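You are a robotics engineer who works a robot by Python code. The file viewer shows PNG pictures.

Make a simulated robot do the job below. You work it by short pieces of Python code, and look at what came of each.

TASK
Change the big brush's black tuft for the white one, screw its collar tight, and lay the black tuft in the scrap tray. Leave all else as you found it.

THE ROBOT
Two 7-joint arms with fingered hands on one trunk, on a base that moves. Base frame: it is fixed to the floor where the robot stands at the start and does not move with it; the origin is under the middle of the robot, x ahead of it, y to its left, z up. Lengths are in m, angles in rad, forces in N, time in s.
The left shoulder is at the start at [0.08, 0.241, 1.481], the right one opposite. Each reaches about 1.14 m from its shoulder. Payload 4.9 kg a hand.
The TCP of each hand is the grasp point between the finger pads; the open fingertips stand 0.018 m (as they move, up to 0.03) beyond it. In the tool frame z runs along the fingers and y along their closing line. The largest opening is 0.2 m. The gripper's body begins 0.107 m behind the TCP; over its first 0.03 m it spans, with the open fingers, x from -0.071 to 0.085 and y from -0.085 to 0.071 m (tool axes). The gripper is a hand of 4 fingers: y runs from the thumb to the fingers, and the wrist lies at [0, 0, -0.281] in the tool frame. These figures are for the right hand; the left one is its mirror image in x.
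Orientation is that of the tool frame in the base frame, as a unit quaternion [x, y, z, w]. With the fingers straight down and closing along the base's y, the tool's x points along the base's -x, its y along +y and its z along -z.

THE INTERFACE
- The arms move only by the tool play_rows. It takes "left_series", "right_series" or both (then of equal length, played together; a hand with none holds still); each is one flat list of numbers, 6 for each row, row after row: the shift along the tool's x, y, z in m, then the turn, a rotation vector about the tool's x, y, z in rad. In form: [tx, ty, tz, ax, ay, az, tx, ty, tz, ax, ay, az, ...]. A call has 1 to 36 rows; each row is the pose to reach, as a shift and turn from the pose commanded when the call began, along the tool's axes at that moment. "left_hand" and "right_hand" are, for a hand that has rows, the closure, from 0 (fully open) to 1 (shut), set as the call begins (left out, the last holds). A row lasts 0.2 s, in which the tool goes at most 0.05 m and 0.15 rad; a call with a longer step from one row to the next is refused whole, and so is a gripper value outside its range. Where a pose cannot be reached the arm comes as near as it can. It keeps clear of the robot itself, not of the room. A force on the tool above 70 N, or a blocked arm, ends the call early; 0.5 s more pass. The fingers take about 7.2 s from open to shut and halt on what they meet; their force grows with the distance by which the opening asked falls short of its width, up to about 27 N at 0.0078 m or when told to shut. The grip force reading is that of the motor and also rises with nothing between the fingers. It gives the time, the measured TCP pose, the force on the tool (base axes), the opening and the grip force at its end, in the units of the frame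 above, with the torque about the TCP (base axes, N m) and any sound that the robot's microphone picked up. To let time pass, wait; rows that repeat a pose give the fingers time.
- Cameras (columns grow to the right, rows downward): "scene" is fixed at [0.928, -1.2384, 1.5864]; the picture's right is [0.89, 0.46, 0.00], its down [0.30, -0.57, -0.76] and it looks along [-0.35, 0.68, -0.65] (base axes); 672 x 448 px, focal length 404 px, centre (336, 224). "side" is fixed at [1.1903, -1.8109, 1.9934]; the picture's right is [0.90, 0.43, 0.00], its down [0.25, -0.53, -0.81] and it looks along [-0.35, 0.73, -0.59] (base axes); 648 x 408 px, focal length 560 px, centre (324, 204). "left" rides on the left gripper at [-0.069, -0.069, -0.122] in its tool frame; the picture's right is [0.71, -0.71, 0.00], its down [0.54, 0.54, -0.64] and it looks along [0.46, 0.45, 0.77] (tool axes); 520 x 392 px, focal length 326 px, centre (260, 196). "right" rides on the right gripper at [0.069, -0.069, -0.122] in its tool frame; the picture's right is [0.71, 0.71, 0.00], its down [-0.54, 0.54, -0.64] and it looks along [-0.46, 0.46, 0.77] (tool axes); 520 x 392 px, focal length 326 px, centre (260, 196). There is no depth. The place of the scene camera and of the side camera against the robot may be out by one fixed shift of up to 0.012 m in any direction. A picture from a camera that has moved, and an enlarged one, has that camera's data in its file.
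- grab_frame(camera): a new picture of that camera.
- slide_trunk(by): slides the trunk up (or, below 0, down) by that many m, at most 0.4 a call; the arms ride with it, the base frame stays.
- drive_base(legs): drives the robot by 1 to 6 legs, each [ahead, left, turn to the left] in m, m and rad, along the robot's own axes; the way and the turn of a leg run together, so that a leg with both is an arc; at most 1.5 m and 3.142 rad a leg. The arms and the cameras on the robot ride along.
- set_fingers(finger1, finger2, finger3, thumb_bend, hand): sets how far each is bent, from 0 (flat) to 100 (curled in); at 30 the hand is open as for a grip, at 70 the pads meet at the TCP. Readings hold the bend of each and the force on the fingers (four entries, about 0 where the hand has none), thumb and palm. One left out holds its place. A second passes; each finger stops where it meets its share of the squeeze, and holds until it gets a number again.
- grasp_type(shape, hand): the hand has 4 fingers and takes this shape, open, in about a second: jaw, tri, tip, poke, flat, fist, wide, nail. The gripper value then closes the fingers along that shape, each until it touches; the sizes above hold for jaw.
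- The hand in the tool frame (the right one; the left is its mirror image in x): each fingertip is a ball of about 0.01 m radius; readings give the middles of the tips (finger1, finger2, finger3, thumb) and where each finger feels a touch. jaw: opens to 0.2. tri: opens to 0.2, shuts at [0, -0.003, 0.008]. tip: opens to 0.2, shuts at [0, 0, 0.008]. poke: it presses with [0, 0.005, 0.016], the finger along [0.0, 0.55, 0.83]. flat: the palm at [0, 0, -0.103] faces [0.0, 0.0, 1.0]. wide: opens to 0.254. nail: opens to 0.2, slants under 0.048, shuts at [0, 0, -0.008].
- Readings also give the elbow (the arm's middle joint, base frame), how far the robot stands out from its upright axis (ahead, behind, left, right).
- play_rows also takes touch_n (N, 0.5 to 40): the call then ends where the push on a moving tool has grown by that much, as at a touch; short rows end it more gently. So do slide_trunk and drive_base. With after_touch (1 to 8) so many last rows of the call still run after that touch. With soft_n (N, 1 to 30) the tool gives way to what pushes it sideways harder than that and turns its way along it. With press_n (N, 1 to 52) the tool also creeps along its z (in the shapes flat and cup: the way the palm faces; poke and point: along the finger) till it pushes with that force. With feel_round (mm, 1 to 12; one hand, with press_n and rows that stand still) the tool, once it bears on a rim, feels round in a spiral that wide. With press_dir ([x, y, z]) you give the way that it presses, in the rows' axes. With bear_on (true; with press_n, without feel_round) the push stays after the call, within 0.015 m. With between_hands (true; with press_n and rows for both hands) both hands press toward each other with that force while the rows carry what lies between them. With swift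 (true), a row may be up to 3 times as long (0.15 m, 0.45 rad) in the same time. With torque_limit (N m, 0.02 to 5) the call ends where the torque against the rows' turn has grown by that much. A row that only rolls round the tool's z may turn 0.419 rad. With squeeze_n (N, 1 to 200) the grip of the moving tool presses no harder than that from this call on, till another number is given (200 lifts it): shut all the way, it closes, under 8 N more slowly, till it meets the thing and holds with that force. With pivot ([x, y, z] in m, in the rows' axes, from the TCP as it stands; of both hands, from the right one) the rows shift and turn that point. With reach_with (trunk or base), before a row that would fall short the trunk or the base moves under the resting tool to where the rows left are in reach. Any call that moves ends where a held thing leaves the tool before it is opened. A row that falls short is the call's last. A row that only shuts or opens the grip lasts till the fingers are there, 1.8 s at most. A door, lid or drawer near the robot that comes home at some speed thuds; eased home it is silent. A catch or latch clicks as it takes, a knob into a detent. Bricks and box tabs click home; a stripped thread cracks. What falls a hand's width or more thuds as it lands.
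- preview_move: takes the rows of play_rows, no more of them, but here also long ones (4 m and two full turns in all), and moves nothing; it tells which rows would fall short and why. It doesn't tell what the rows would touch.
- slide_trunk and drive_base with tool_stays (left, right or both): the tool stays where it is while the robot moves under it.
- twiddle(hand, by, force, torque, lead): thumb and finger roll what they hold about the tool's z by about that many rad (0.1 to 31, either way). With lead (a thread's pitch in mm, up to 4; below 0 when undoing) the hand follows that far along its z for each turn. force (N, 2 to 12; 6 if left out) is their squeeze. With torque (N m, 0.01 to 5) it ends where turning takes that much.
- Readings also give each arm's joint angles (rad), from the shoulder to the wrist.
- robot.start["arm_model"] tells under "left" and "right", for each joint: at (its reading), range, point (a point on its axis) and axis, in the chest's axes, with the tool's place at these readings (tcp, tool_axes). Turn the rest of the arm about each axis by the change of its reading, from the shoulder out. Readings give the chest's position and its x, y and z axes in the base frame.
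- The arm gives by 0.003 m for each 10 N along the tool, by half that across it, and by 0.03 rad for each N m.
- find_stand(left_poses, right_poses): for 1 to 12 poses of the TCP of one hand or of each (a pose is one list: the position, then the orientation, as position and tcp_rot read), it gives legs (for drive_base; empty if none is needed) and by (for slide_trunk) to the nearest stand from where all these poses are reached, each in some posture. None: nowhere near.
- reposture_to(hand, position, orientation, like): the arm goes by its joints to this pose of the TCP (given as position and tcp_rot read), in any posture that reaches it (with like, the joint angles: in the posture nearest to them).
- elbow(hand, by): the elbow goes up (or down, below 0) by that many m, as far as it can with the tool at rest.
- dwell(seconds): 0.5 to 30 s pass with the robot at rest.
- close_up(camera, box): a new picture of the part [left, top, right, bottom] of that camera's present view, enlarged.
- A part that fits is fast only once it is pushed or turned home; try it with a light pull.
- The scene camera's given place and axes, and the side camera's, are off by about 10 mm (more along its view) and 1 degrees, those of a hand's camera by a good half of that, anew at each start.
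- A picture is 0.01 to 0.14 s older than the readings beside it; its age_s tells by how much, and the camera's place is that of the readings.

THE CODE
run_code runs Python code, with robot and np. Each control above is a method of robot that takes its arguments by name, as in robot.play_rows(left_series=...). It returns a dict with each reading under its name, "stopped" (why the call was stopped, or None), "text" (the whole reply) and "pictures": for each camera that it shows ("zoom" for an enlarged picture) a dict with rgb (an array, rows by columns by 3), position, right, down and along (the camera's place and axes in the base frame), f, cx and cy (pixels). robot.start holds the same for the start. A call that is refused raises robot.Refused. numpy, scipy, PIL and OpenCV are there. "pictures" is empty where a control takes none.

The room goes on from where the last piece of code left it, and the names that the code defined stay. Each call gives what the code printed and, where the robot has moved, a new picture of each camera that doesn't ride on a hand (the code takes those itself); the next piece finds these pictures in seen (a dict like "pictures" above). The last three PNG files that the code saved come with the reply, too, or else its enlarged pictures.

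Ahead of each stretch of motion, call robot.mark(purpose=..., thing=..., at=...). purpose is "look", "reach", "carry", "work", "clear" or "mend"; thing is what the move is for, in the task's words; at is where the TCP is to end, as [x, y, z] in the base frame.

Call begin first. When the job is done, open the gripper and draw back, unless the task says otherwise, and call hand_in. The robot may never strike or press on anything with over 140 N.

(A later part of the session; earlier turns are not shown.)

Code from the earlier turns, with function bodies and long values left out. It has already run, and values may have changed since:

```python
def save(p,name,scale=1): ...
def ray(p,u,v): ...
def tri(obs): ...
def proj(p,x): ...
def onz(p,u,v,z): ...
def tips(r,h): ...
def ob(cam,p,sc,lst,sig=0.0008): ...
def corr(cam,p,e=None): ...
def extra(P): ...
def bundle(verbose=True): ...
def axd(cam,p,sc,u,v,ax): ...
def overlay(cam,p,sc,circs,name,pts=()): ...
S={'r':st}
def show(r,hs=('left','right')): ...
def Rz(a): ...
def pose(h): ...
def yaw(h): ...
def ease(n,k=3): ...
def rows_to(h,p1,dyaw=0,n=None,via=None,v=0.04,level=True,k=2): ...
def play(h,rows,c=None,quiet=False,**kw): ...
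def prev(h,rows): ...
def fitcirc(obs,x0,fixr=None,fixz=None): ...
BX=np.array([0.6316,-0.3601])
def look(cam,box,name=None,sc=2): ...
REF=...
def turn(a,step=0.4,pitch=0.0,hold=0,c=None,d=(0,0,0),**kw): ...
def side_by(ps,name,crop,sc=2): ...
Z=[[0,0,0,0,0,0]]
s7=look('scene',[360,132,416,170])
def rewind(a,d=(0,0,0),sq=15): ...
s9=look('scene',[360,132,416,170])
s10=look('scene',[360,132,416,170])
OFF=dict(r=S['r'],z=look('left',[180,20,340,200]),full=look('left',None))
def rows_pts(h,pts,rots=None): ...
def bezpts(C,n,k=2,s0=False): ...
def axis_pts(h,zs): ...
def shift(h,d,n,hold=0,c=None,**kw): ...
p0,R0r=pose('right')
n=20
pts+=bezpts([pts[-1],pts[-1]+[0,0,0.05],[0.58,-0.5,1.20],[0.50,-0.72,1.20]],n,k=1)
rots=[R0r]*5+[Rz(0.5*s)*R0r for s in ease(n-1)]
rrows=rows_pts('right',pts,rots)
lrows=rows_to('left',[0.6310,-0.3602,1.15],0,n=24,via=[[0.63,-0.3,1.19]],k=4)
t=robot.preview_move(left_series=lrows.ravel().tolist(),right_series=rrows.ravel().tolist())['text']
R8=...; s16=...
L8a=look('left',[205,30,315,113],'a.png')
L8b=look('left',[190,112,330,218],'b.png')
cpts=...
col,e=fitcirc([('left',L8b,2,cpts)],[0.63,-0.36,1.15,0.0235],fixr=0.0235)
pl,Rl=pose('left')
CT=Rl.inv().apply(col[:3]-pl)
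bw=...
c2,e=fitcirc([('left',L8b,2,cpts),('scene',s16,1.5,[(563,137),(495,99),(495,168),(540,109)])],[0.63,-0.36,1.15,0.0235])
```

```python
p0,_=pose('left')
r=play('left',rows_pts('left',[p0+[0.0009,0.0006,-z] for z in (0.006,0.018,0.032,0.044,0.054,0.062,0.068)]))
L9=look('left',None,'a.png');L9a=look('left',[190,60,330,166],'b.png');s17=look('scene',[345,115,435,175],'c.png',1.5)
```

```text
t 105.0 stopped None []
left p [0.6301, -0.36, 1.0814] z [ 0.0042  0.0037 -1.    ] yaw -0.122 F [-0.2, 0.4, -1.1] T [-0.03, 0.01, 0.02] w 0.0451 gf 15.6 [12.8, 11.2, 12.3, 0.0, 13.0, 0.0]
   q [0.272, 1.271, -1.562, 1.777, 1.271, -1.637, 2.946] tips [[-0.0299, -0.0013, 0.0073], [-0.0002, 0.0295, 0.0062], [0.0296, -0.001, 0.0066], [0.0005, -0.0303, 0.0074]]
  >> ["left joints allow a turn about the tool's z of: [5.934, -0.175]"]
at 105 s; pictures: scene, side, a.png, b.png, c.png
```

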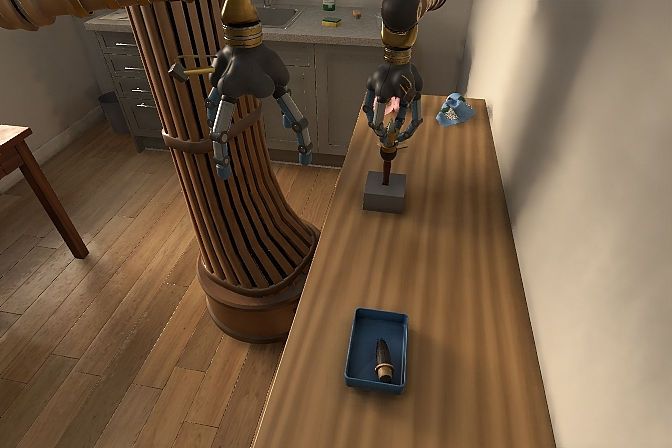

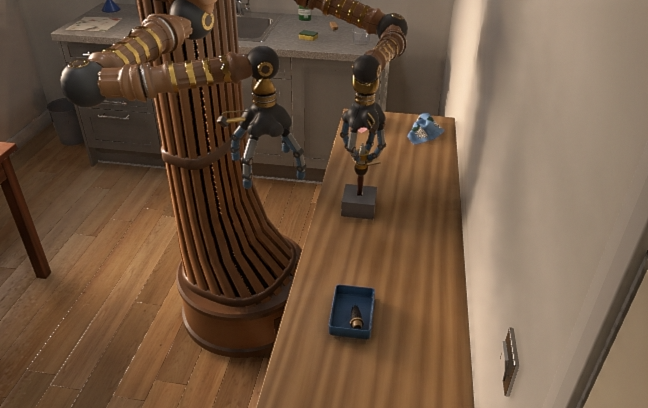

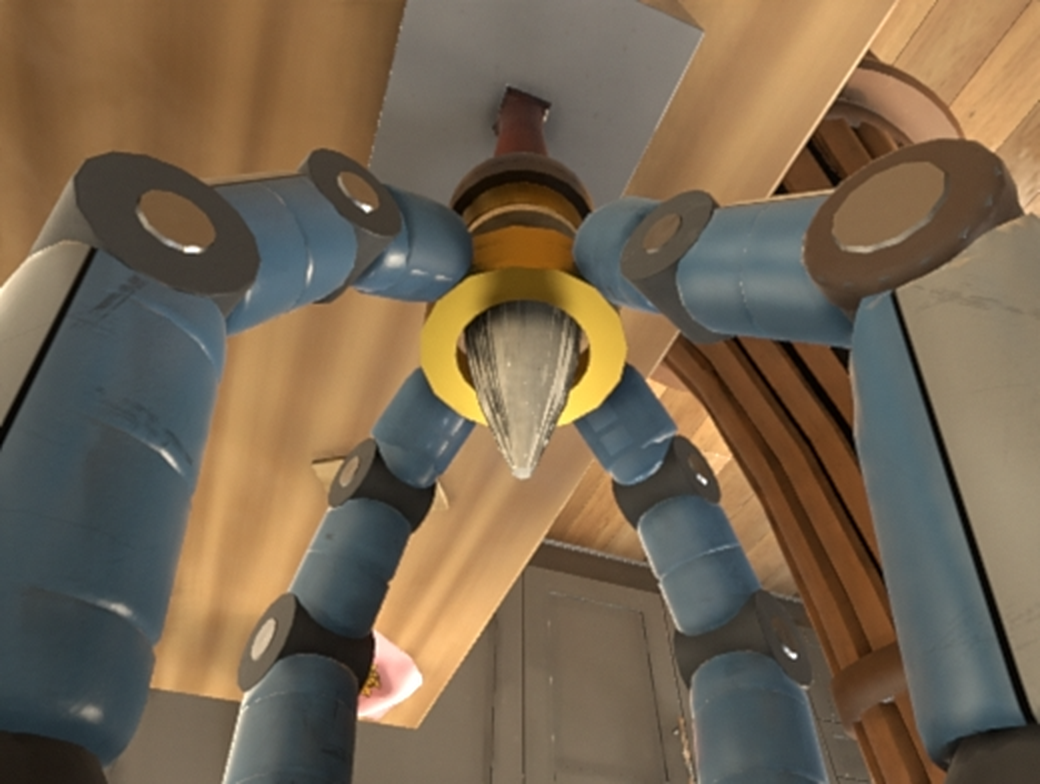

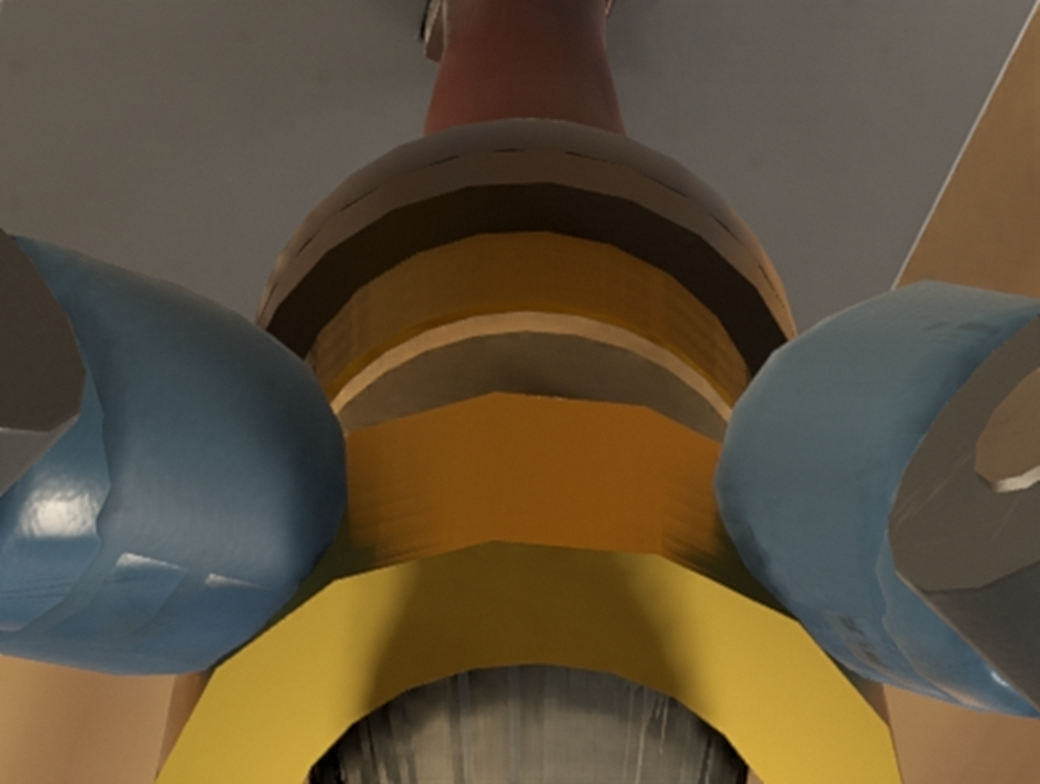

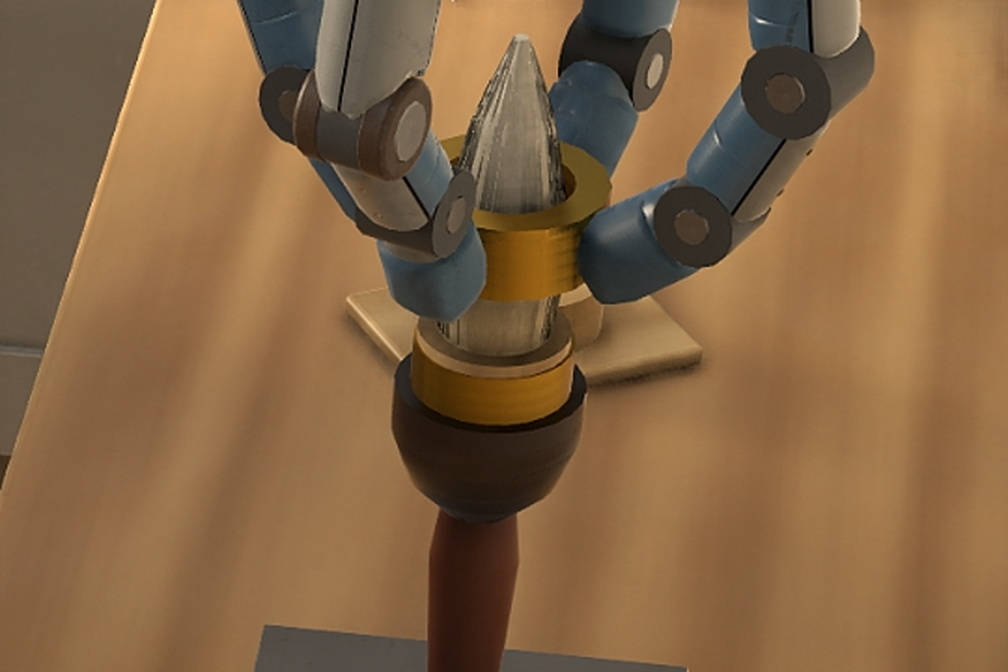

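```python
pl,Rl=pose('left');cw=pl+Rl.apply(CT)
bw,e=fitcirc([('left',L9a,2,[(276,310),(327,252),(393,210),(470,186),(551,182),(629,200),(699,235),(755,286),(785,337)])],[0.63,-0.36,1.03,0.023],fixz=1.0305,fixr=0.0226)
d=bw[:2]-cw[:2];print(d,e)
assert np.linalg.norm(d)<0.0015
r=play('left',rows_pts('left',[pl+[d[0],d[1],-z] for z in (0.004,0.009,0.013,0.0165,0.0195,0.022,0.0245,0.027,0.029,0.031,0.0325)]),touch_n=3)
s18=look('scene',[360,132,416,170])
side_by([s9,s10,s18],'a.png',(230,40,480,400),2);look('left',None,'b.png')
```

```text
[-0.0009 -0.0003] [-0.1  -0.04 -0.    0.03  0.09  0.01  0.04  0.03 -0.19]
t 107.3 stopped stopped in row 9 (left hand): the force on the tool changed by as much as was asked; the commanded pose now lies on the row's line, as far along as the tool got []
left p [0.6293, -0.3608, 1.0574] z [ 0.0042  0.0037 -1.    ] yaw -0.122 F [-0.2, 0.0, 1.2] T [-0.02, -0.01, 0.01] w 0.0452 gf 15.3 [13.1, 11.5, 12.3, 0.0, 13.3, 0.0]
   q [0.272, 1.239, -1.585, 1.759, 1.234, -1.62, 2.934] tips [[-0.0299, -0.0013, 0.0073], [-0.0002, 0.0295, 0.0062], [0.0296, -0.001, 0.0066], [0.0005, -0.0303, 0.0074]]
  >> ["left joints allow a turn about the tool's z of: [5.934, -0.175]", "stopped in row 9 (left hand): the force on the tool changed by as much as was asked; the commanded pose now lies on the row's line, as far along as the tool got"]
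at 107 s; pictures: scene, side, a.png, b.png
```

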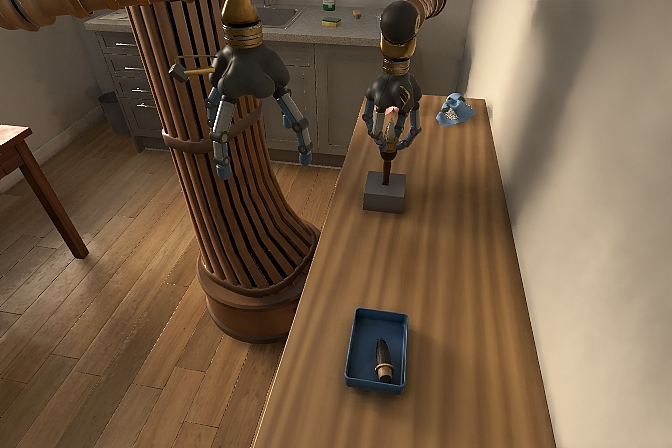

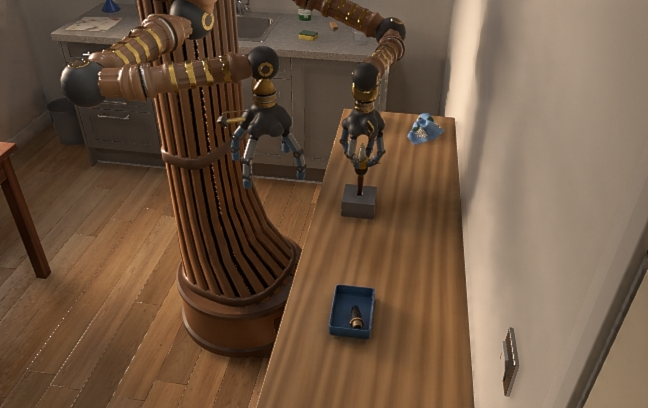

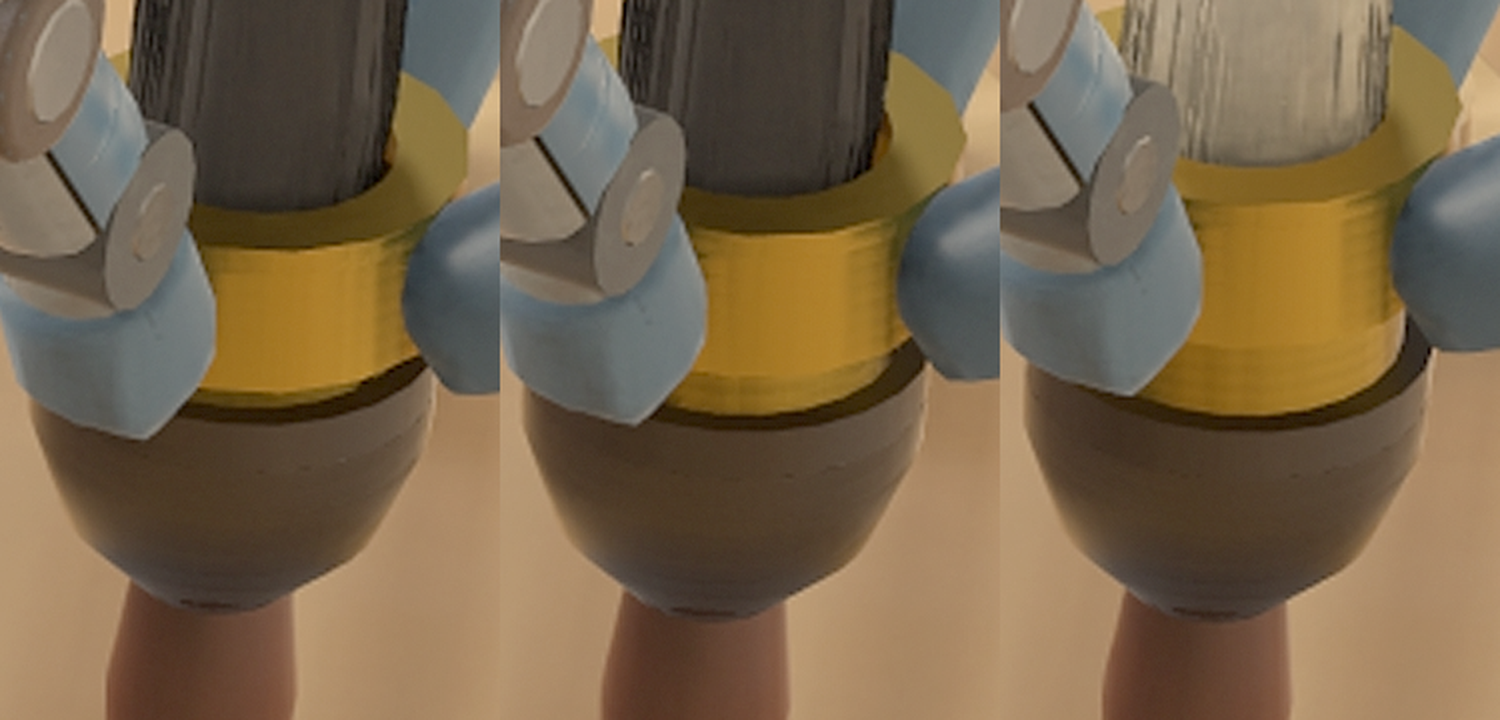

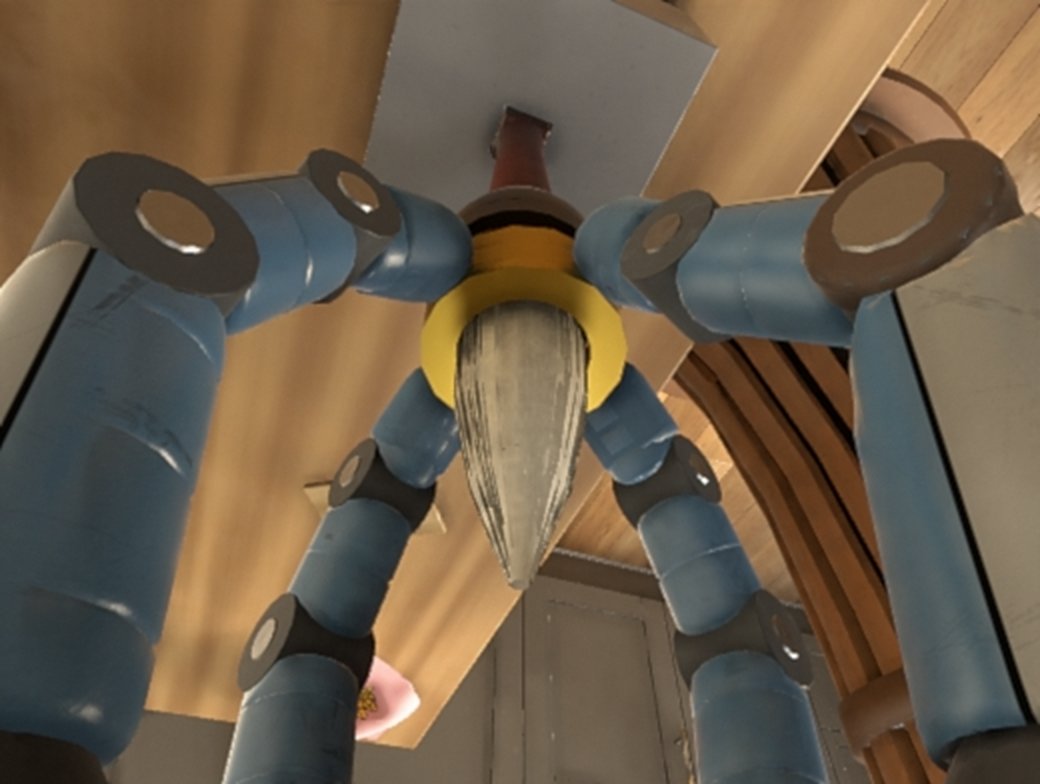

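```python
zz=look('left',[180,20,340,200]);d18=look('side',[338,146,386,176],'c.png',1.5)
side_by([OFF['z'],zz],'a.png',(160,140,360,300),3.6)
look('right',[340,260,420,320],'b.png')
```

```text
at 107 s; pictures: c.png, a.png, b.png
```

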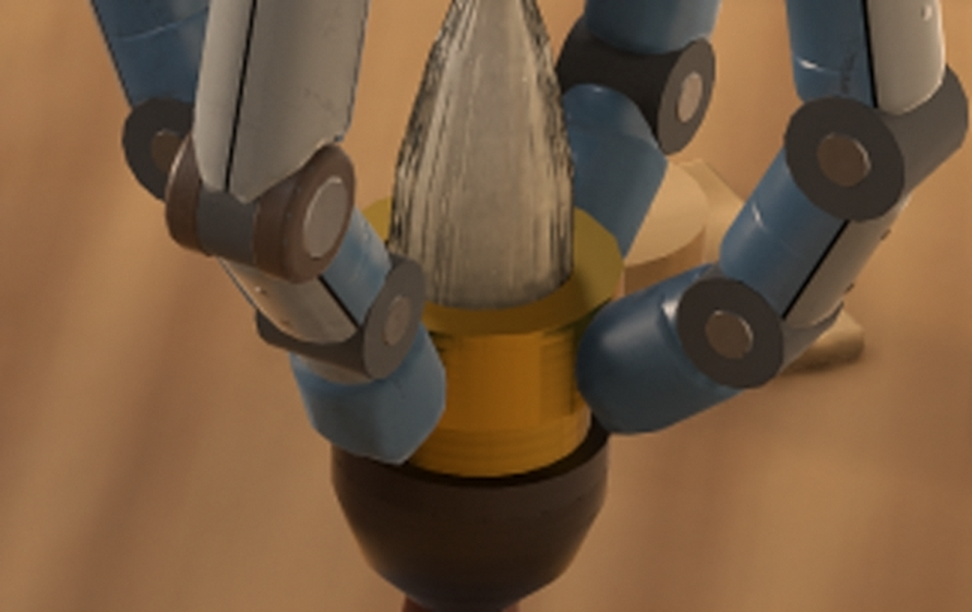

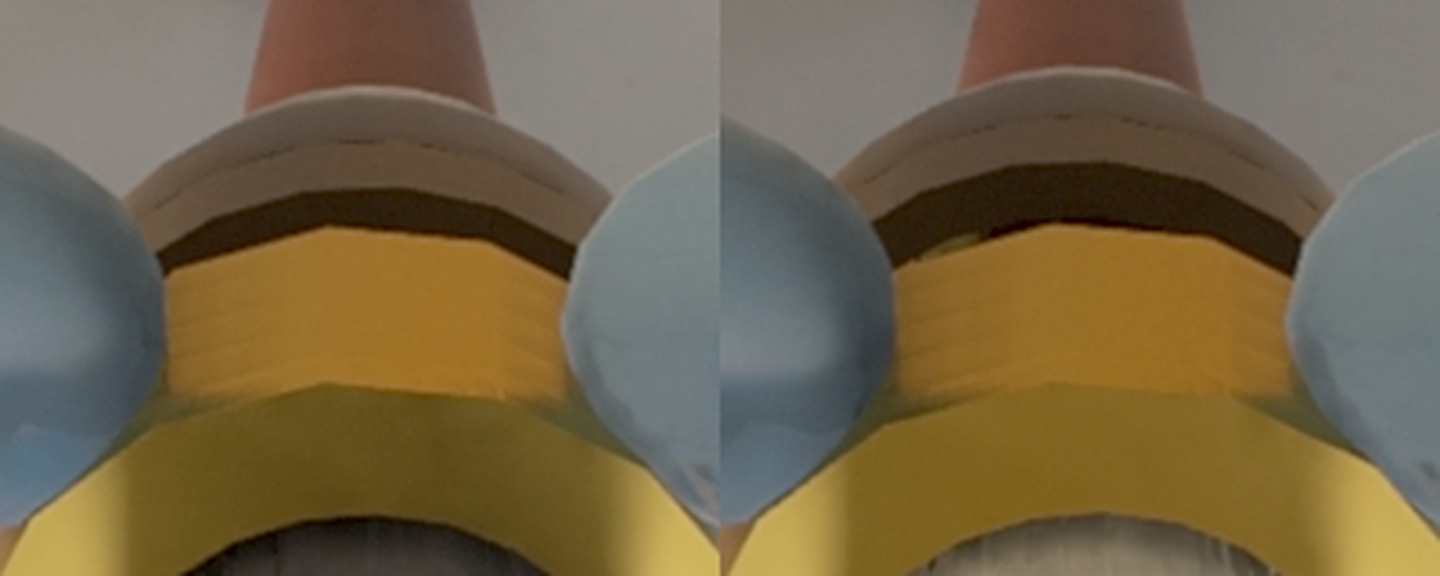

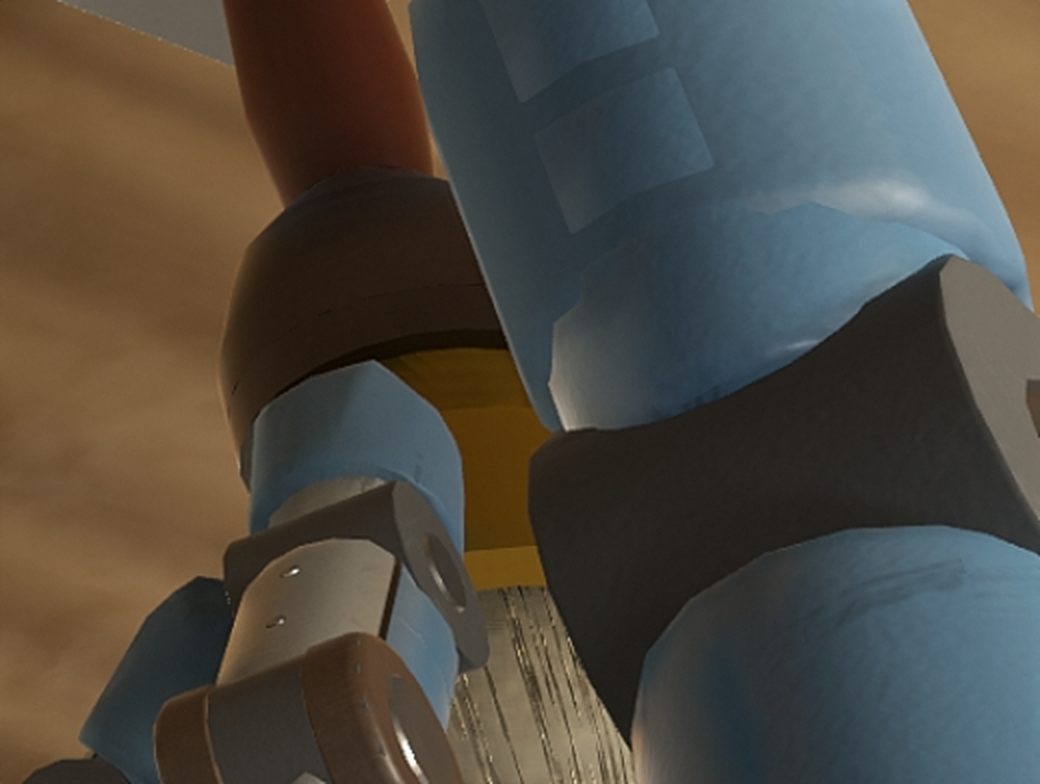

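```python
pl,Rl=pose('left')
r=play('left',rows_pts('left',[pl+[0.0009,0.0007,-z] for z in (-0.0004,0.0,0.001,0.0025,0.004,0.0055,0.007,0.008)]),touch_n=4)
s18=look('scene',[360,132,416,170])
side_by([s9,s10,s18],'a.png',(230,40,480,400),2);zz=look('left',[180,20,340,200]);side_by([OFF['z'],zz],'b.png',(160,140,360,300),3.6)
```

```text
t 108.9 stopped stopped in row 5 (left hand): the force on the tool changed by as much as was asked; the commanded pose now lies on the row's line, as far along as the tool got []
left p [0.6298, -0.3603, 1.0573] z [ 0.0021  0.0019 -1.    ] yaw -0.122 F [0.1, 0.2, -1.0] T [-0.02, -0.01, -0.04] w 0.0452 gf 15.3 [13.0, 11.5, 11.8, 0.0, 13.5, 0.0]
   q [0.274, 1.236, -1.583, 1.759, 1.23, -1.62, 2.932] tips [[-0.0299, -0.0013, 0.0073], [-0.0002, 0.0295, 0.0062], [0.0291, -0.0013, 0.0065], [0.0005, -0.0303, 0.0074]]
  >> ["left joints allow a turn about the tool's z of: [5.934, -0.175]", "stopped in row 5 (left hand): the force on the tool changed by as much as was asked; the commanded pose now lies on the row's line, as far along as the tool got"]
at 109 s; pictures: scene, side, a.png, b.png
```

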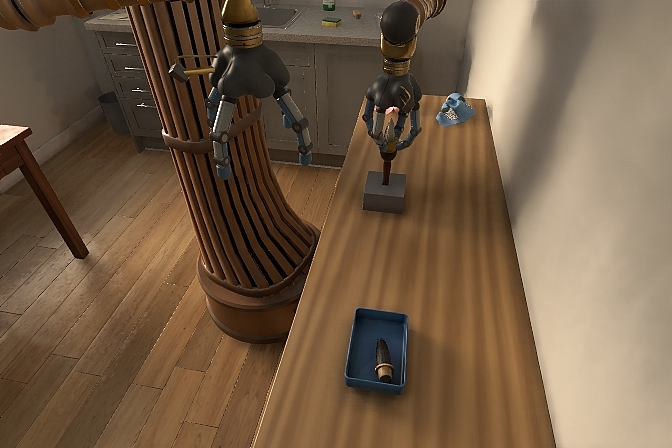

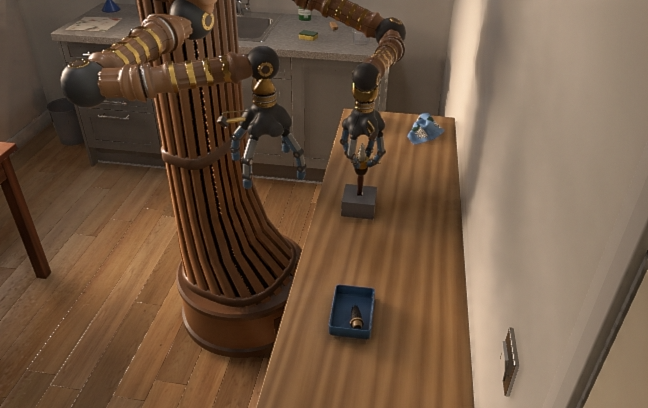

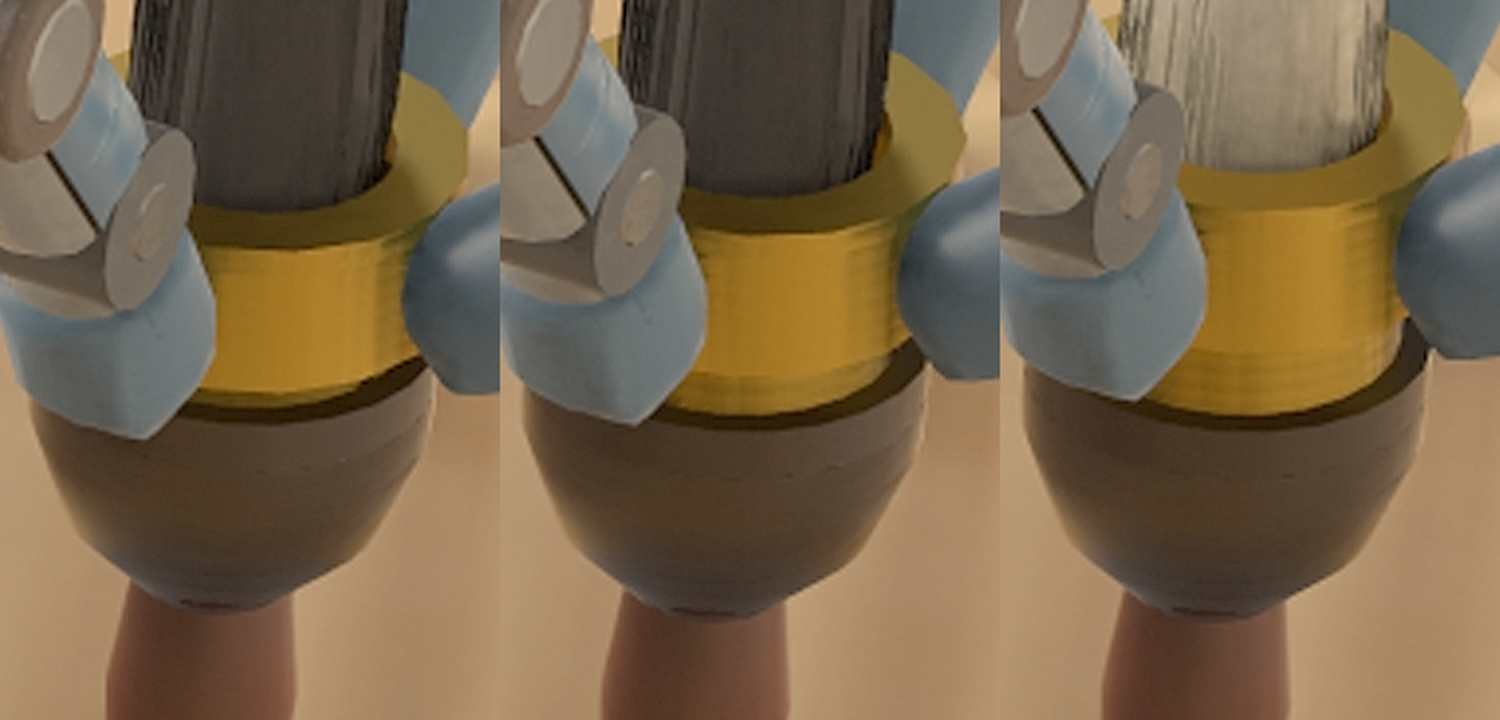

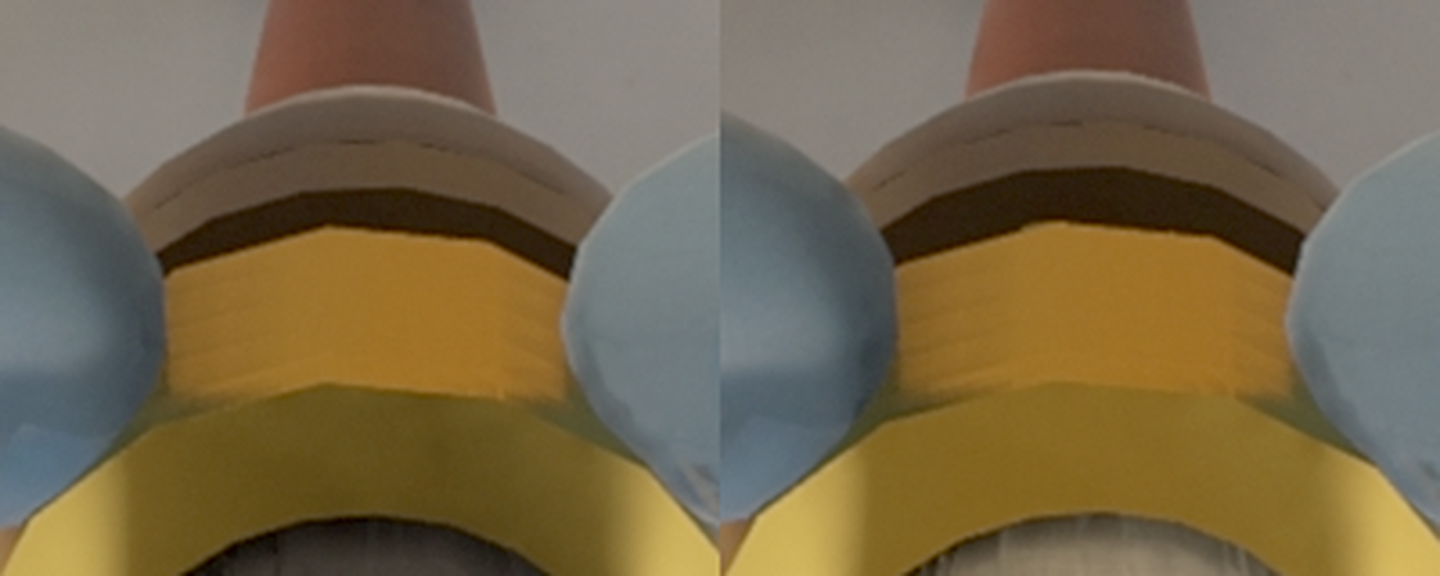

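```python
robot.mark(purpose='work',thing="the big brush's collar (screw tight)",at=[*BX,1.048])
ANG2=0
r=turn(-1.57,0.2,press_n=4,torque_limit=0.25);ANG2+=1.57
s19=look('scene',[360,132,416,170])
side_by([s9,s18,s19],'a.png',(230,40,480,400),2);look('left',None,'b.png')
```

```text
t 111.0 stopped None []
left p [0.6291, -0.3603, 1.0506] z [ 0.0028 -0.0002 -1.    ] yaw -1.695 F [1.1, -0.1, 4.0] T [-0.02, -0.01, 0.03] w 0.0455 gf 15.0 [12.5, 12.1, 12.7, 0.0, 13.3, 0.0]
   q [0.271, 1.311, -1.663, 1.754, 1.292, -1.525, 1.381] tips [[-0.0299, -0.0013, 0.0073], [-0.0002, 0.0295, 0.0062], [0.0291, -0.0013, 0.0065], [0.0005, -0.0303, 0.0074]]
  >> ["left joints allow a turn about the tool's z of: [4.363, -1.92]"]
at 111 s; pictures: scene, side, a.png, b.png
```

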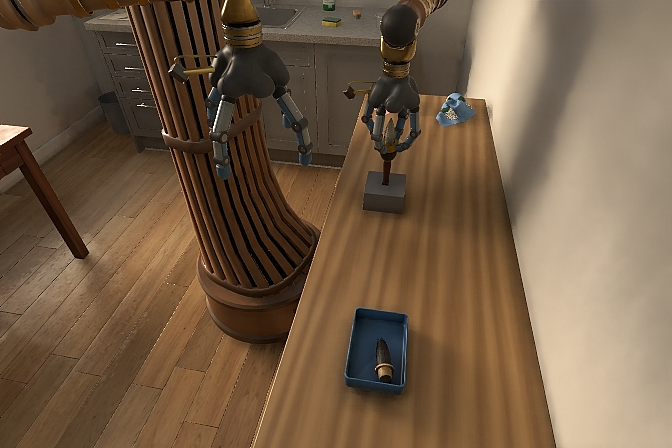

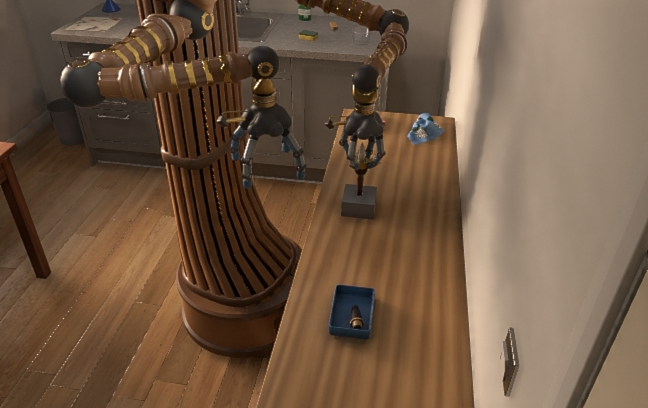

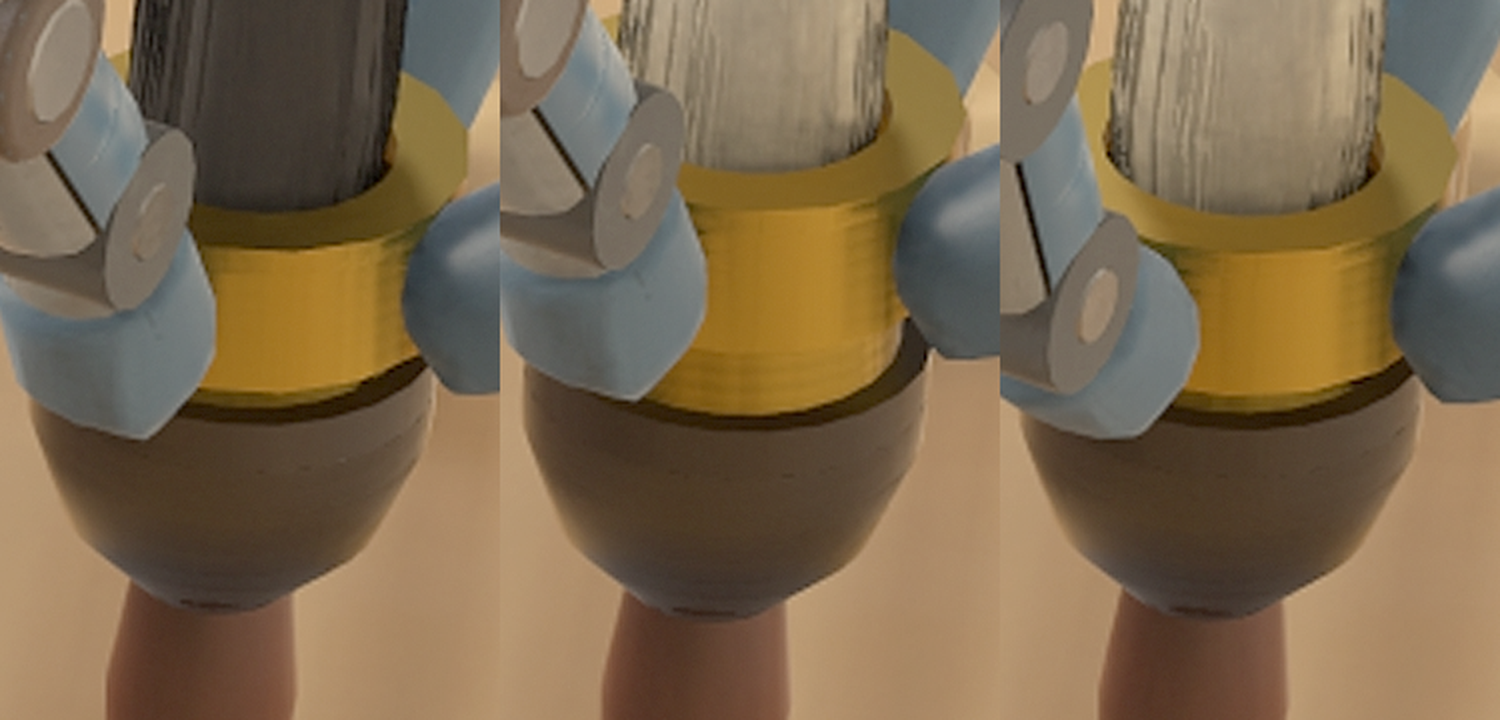

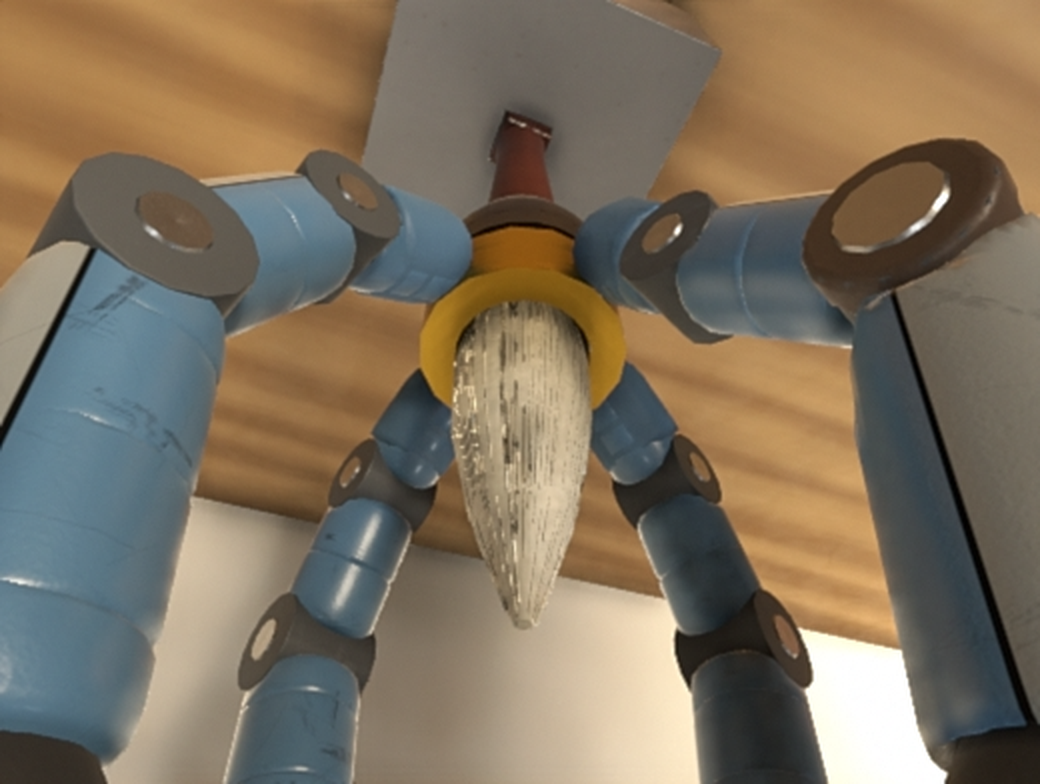

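```python
r=turn(-4.15,0.4,press_n=3,torque_limit=0.2,d=(0.0008,0,0));ANG2+=4.15
s20=look('scene',[360,132,416,170])
if r['stopped'] is None:
    r=rewind(5.7)
    r=turn(-5.7,0.41,pitch=0.0015,torque_limit=0.2);ANG2+=5.7
s21=look('scene',[360,132,416,170])
side_by([s19,s20,s21],'a.png',(230,40,480,400),2);look('left',None,'b.png')
```

```text
t 114.9 stopped None []
left p [0.6294, -0.3606, 1.0498] z [-0.0048  0.003  -1.    ] yaw 0.433 F [-0.9, 0.0, 2.0] T [0.0, -0.01, 0.01] w 0.0449 gf 15.1 [12.2, 12.1, 12.8, 0.1, 13.5, 0.0]
   q [0.244, 1.447, -1.785, 1.744, 1.41, -1.384, -2.745] tips [[-0.0299, -0.0013, 0.0073], [-0.0002, 0.0295, 0.0062], [0.0291, -0.0013, 0.0065], [0.0005, -0.0303, 0.0074]]
  >> ["left joints allow a turn about the tool's z of: [0.175, -5.934]"]
  >> ["left joints allow a turn about the tool's z of: [0.175, -5.934]"]
  >> ["left joints allow a turn about the tool's z of: [5.934, -0.349]"]
t 121.9 stopped None []
left p [0.632, -0.3599, 1.0506] z [-0.004   0.0003 -1.    ] yaw -0.146 F [-0.2, 0.6, -0.1] T [-0.02, 0.08, 0.03] w 0.0454 gf 15.1 [11.3, 12.7, 12.6, 0.1, 12.2, 0.1]
   q [0.232, 0.942, -1.3, 1.744, 0.962, -1.888, 2.752] tips [[-0.0287, 0.0004, 0.0078], [-0.0009, 0.0295, 0.0072], [0.0304, -0.0003, 0.0077], [0.0005, -0.03, 0.0067]]
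  >> ["left joints allow a turn about the tool's z of: [5.934, -0.349]"]
t 125.3 stopped None []
left p [0.6312, -0.3591, 1.0491] z [ 0.  0. -1.] yaw 0.436 F [-0.9, 0.3, -0.7] T [0.0, 0.0, 0.0] w 0.0449 gf 14.9 [10.9, 12.5, 12.7, 0.0, 12.0, 0.0]
   q [0.248, 1.454, -1.796, 1.747, 1.41, -1.368, -2.742] tips [[-0.0287, 0.0004, 0.0078], [0.0002, 0.0283, 0.0064], [0.0304, -0.0003, 0.0077], [0.0005, -0.03, 0.0067]]
  >> ["left joints allow a turn about the tool's z of: [0.175, -5.934]"]
at 125 s; pictures: scene, side, a.png, b.png
```

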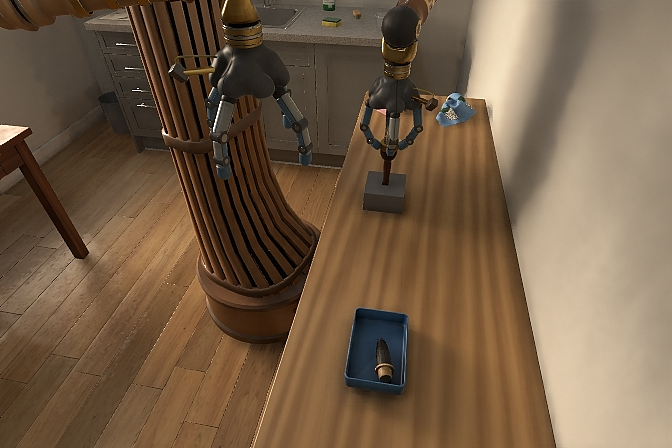

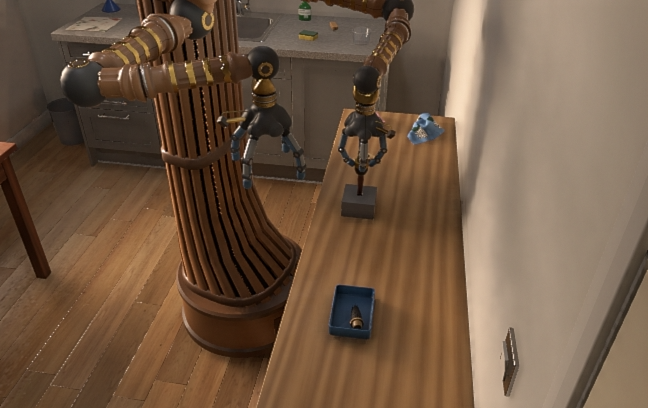

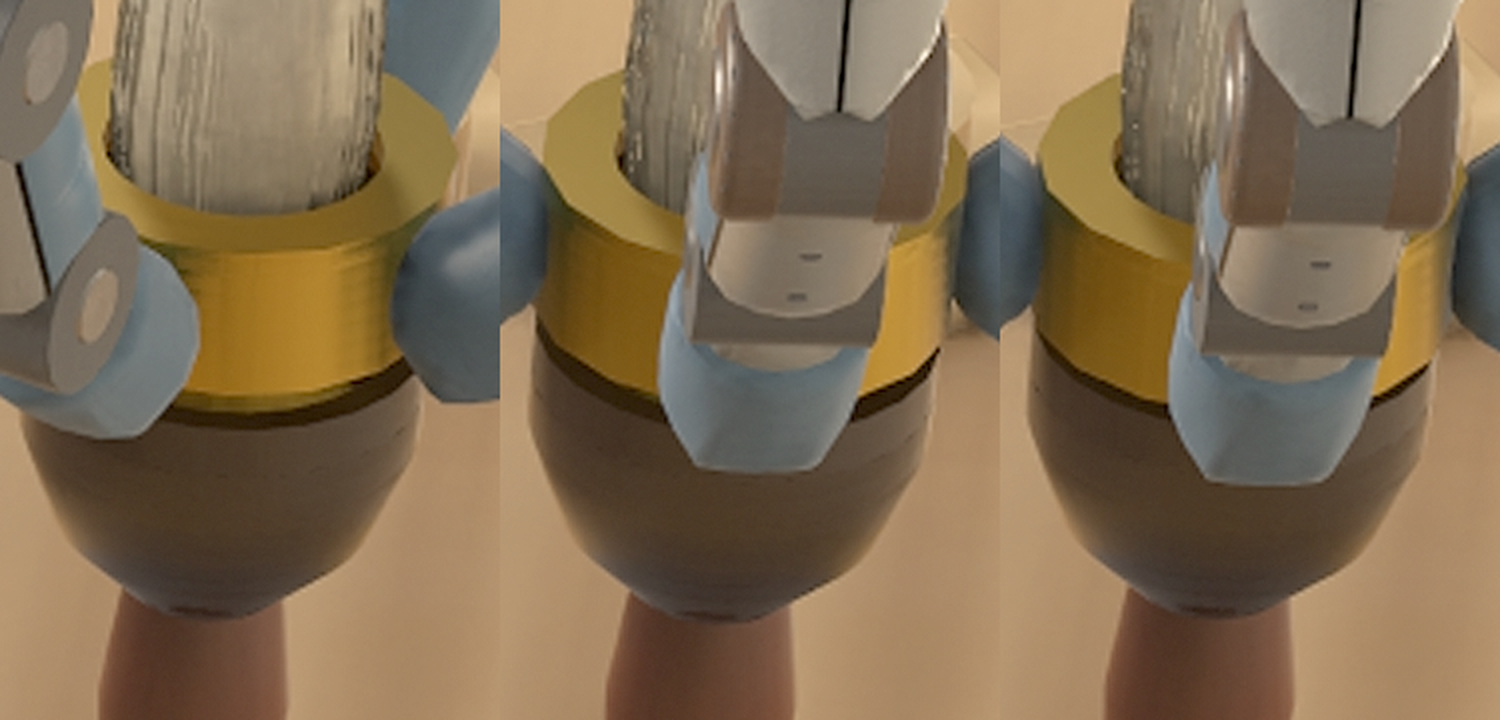

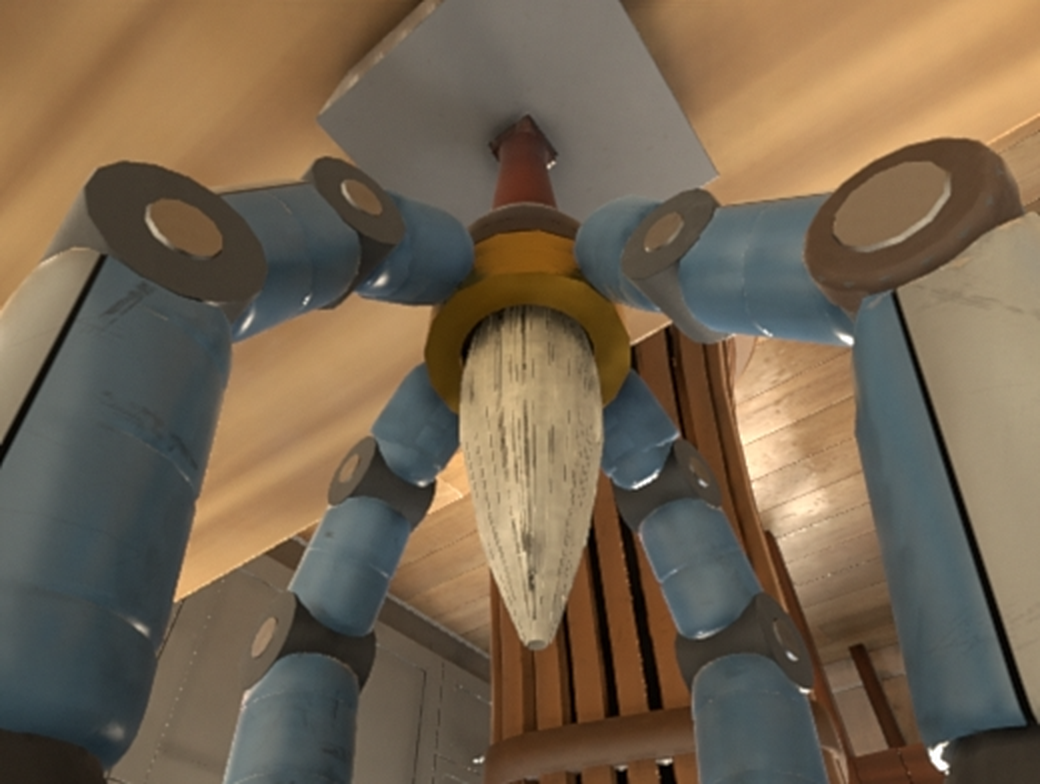

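```python
r=rewind(5.7,d=(0,0,-0.0005))
r=turn(-5.7,0.41,pitch=0.0017,torque_limit=0.2);ANG2+=5.7
s22=look('scene',[360,132,416,170])
side_by([REF['scene'],s7,s22],'a.png',(230,40,480,400),2);look('left',None,'b.png')
```

```text
>> ["left joints allow a turn about the tool's z of: [0.175, -5.934]"]
  >> ["left joints allow a turn about the tool's z of: [5.934, -0.349]"]
t 131.3 stopped None []
left p [0.6299, -0.3599, 1.049] z [ 0.0023  0.0038 -1.    ] yaw -0.142 F [-1.1, -0.5, 0.2] T [-0.01, -0.02, 0.06] w 0.0447 gf 14.9 [10.5, 11.0, 11.8, 0.0, 11.8, 0.1]
   q [0.239, 0.949, -1.319, 1.747, 0.967, -1.876, 2.765] tips [[-0.0303, 0.0002, 0.0076], [-0.0008, 0.0301, 0.0077], [0.0307, -0.0005, 0.0067], [0.0003, -0.0297, 0.0071]]
  >> ["left joints allow a turn about the tool's z of: [5.934, -0.349]"]
t 134.8 stopped None []
left p [0.6306, -0.3598, 1.0454] z [-0.0004  0.002  -1.    ] yaw 0.438 F [-1.7, -0.5, -0.5] T [0.01, 0.02, 0.03] w 0.0449 gf 15.0 [10.9, 12.5, 12.9, 0.1, 12.4, 0.0]
   q [0.243, 1.463, -1.806, 1.742, 1.419, -1.356, -2.742] tips [[-0.0285, -0.0011, 0.0068], [0.0005, 0.0294, 0.0074], [0.0307, -0.0005, 0.0067], [-0.0002, -0.0289, 0.0074]]
  >> ["left joints allow a turn about the tool's z of: [0.175, -5.934]"]
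at 135 s; pictures: scene, side, a.png, b.png
```

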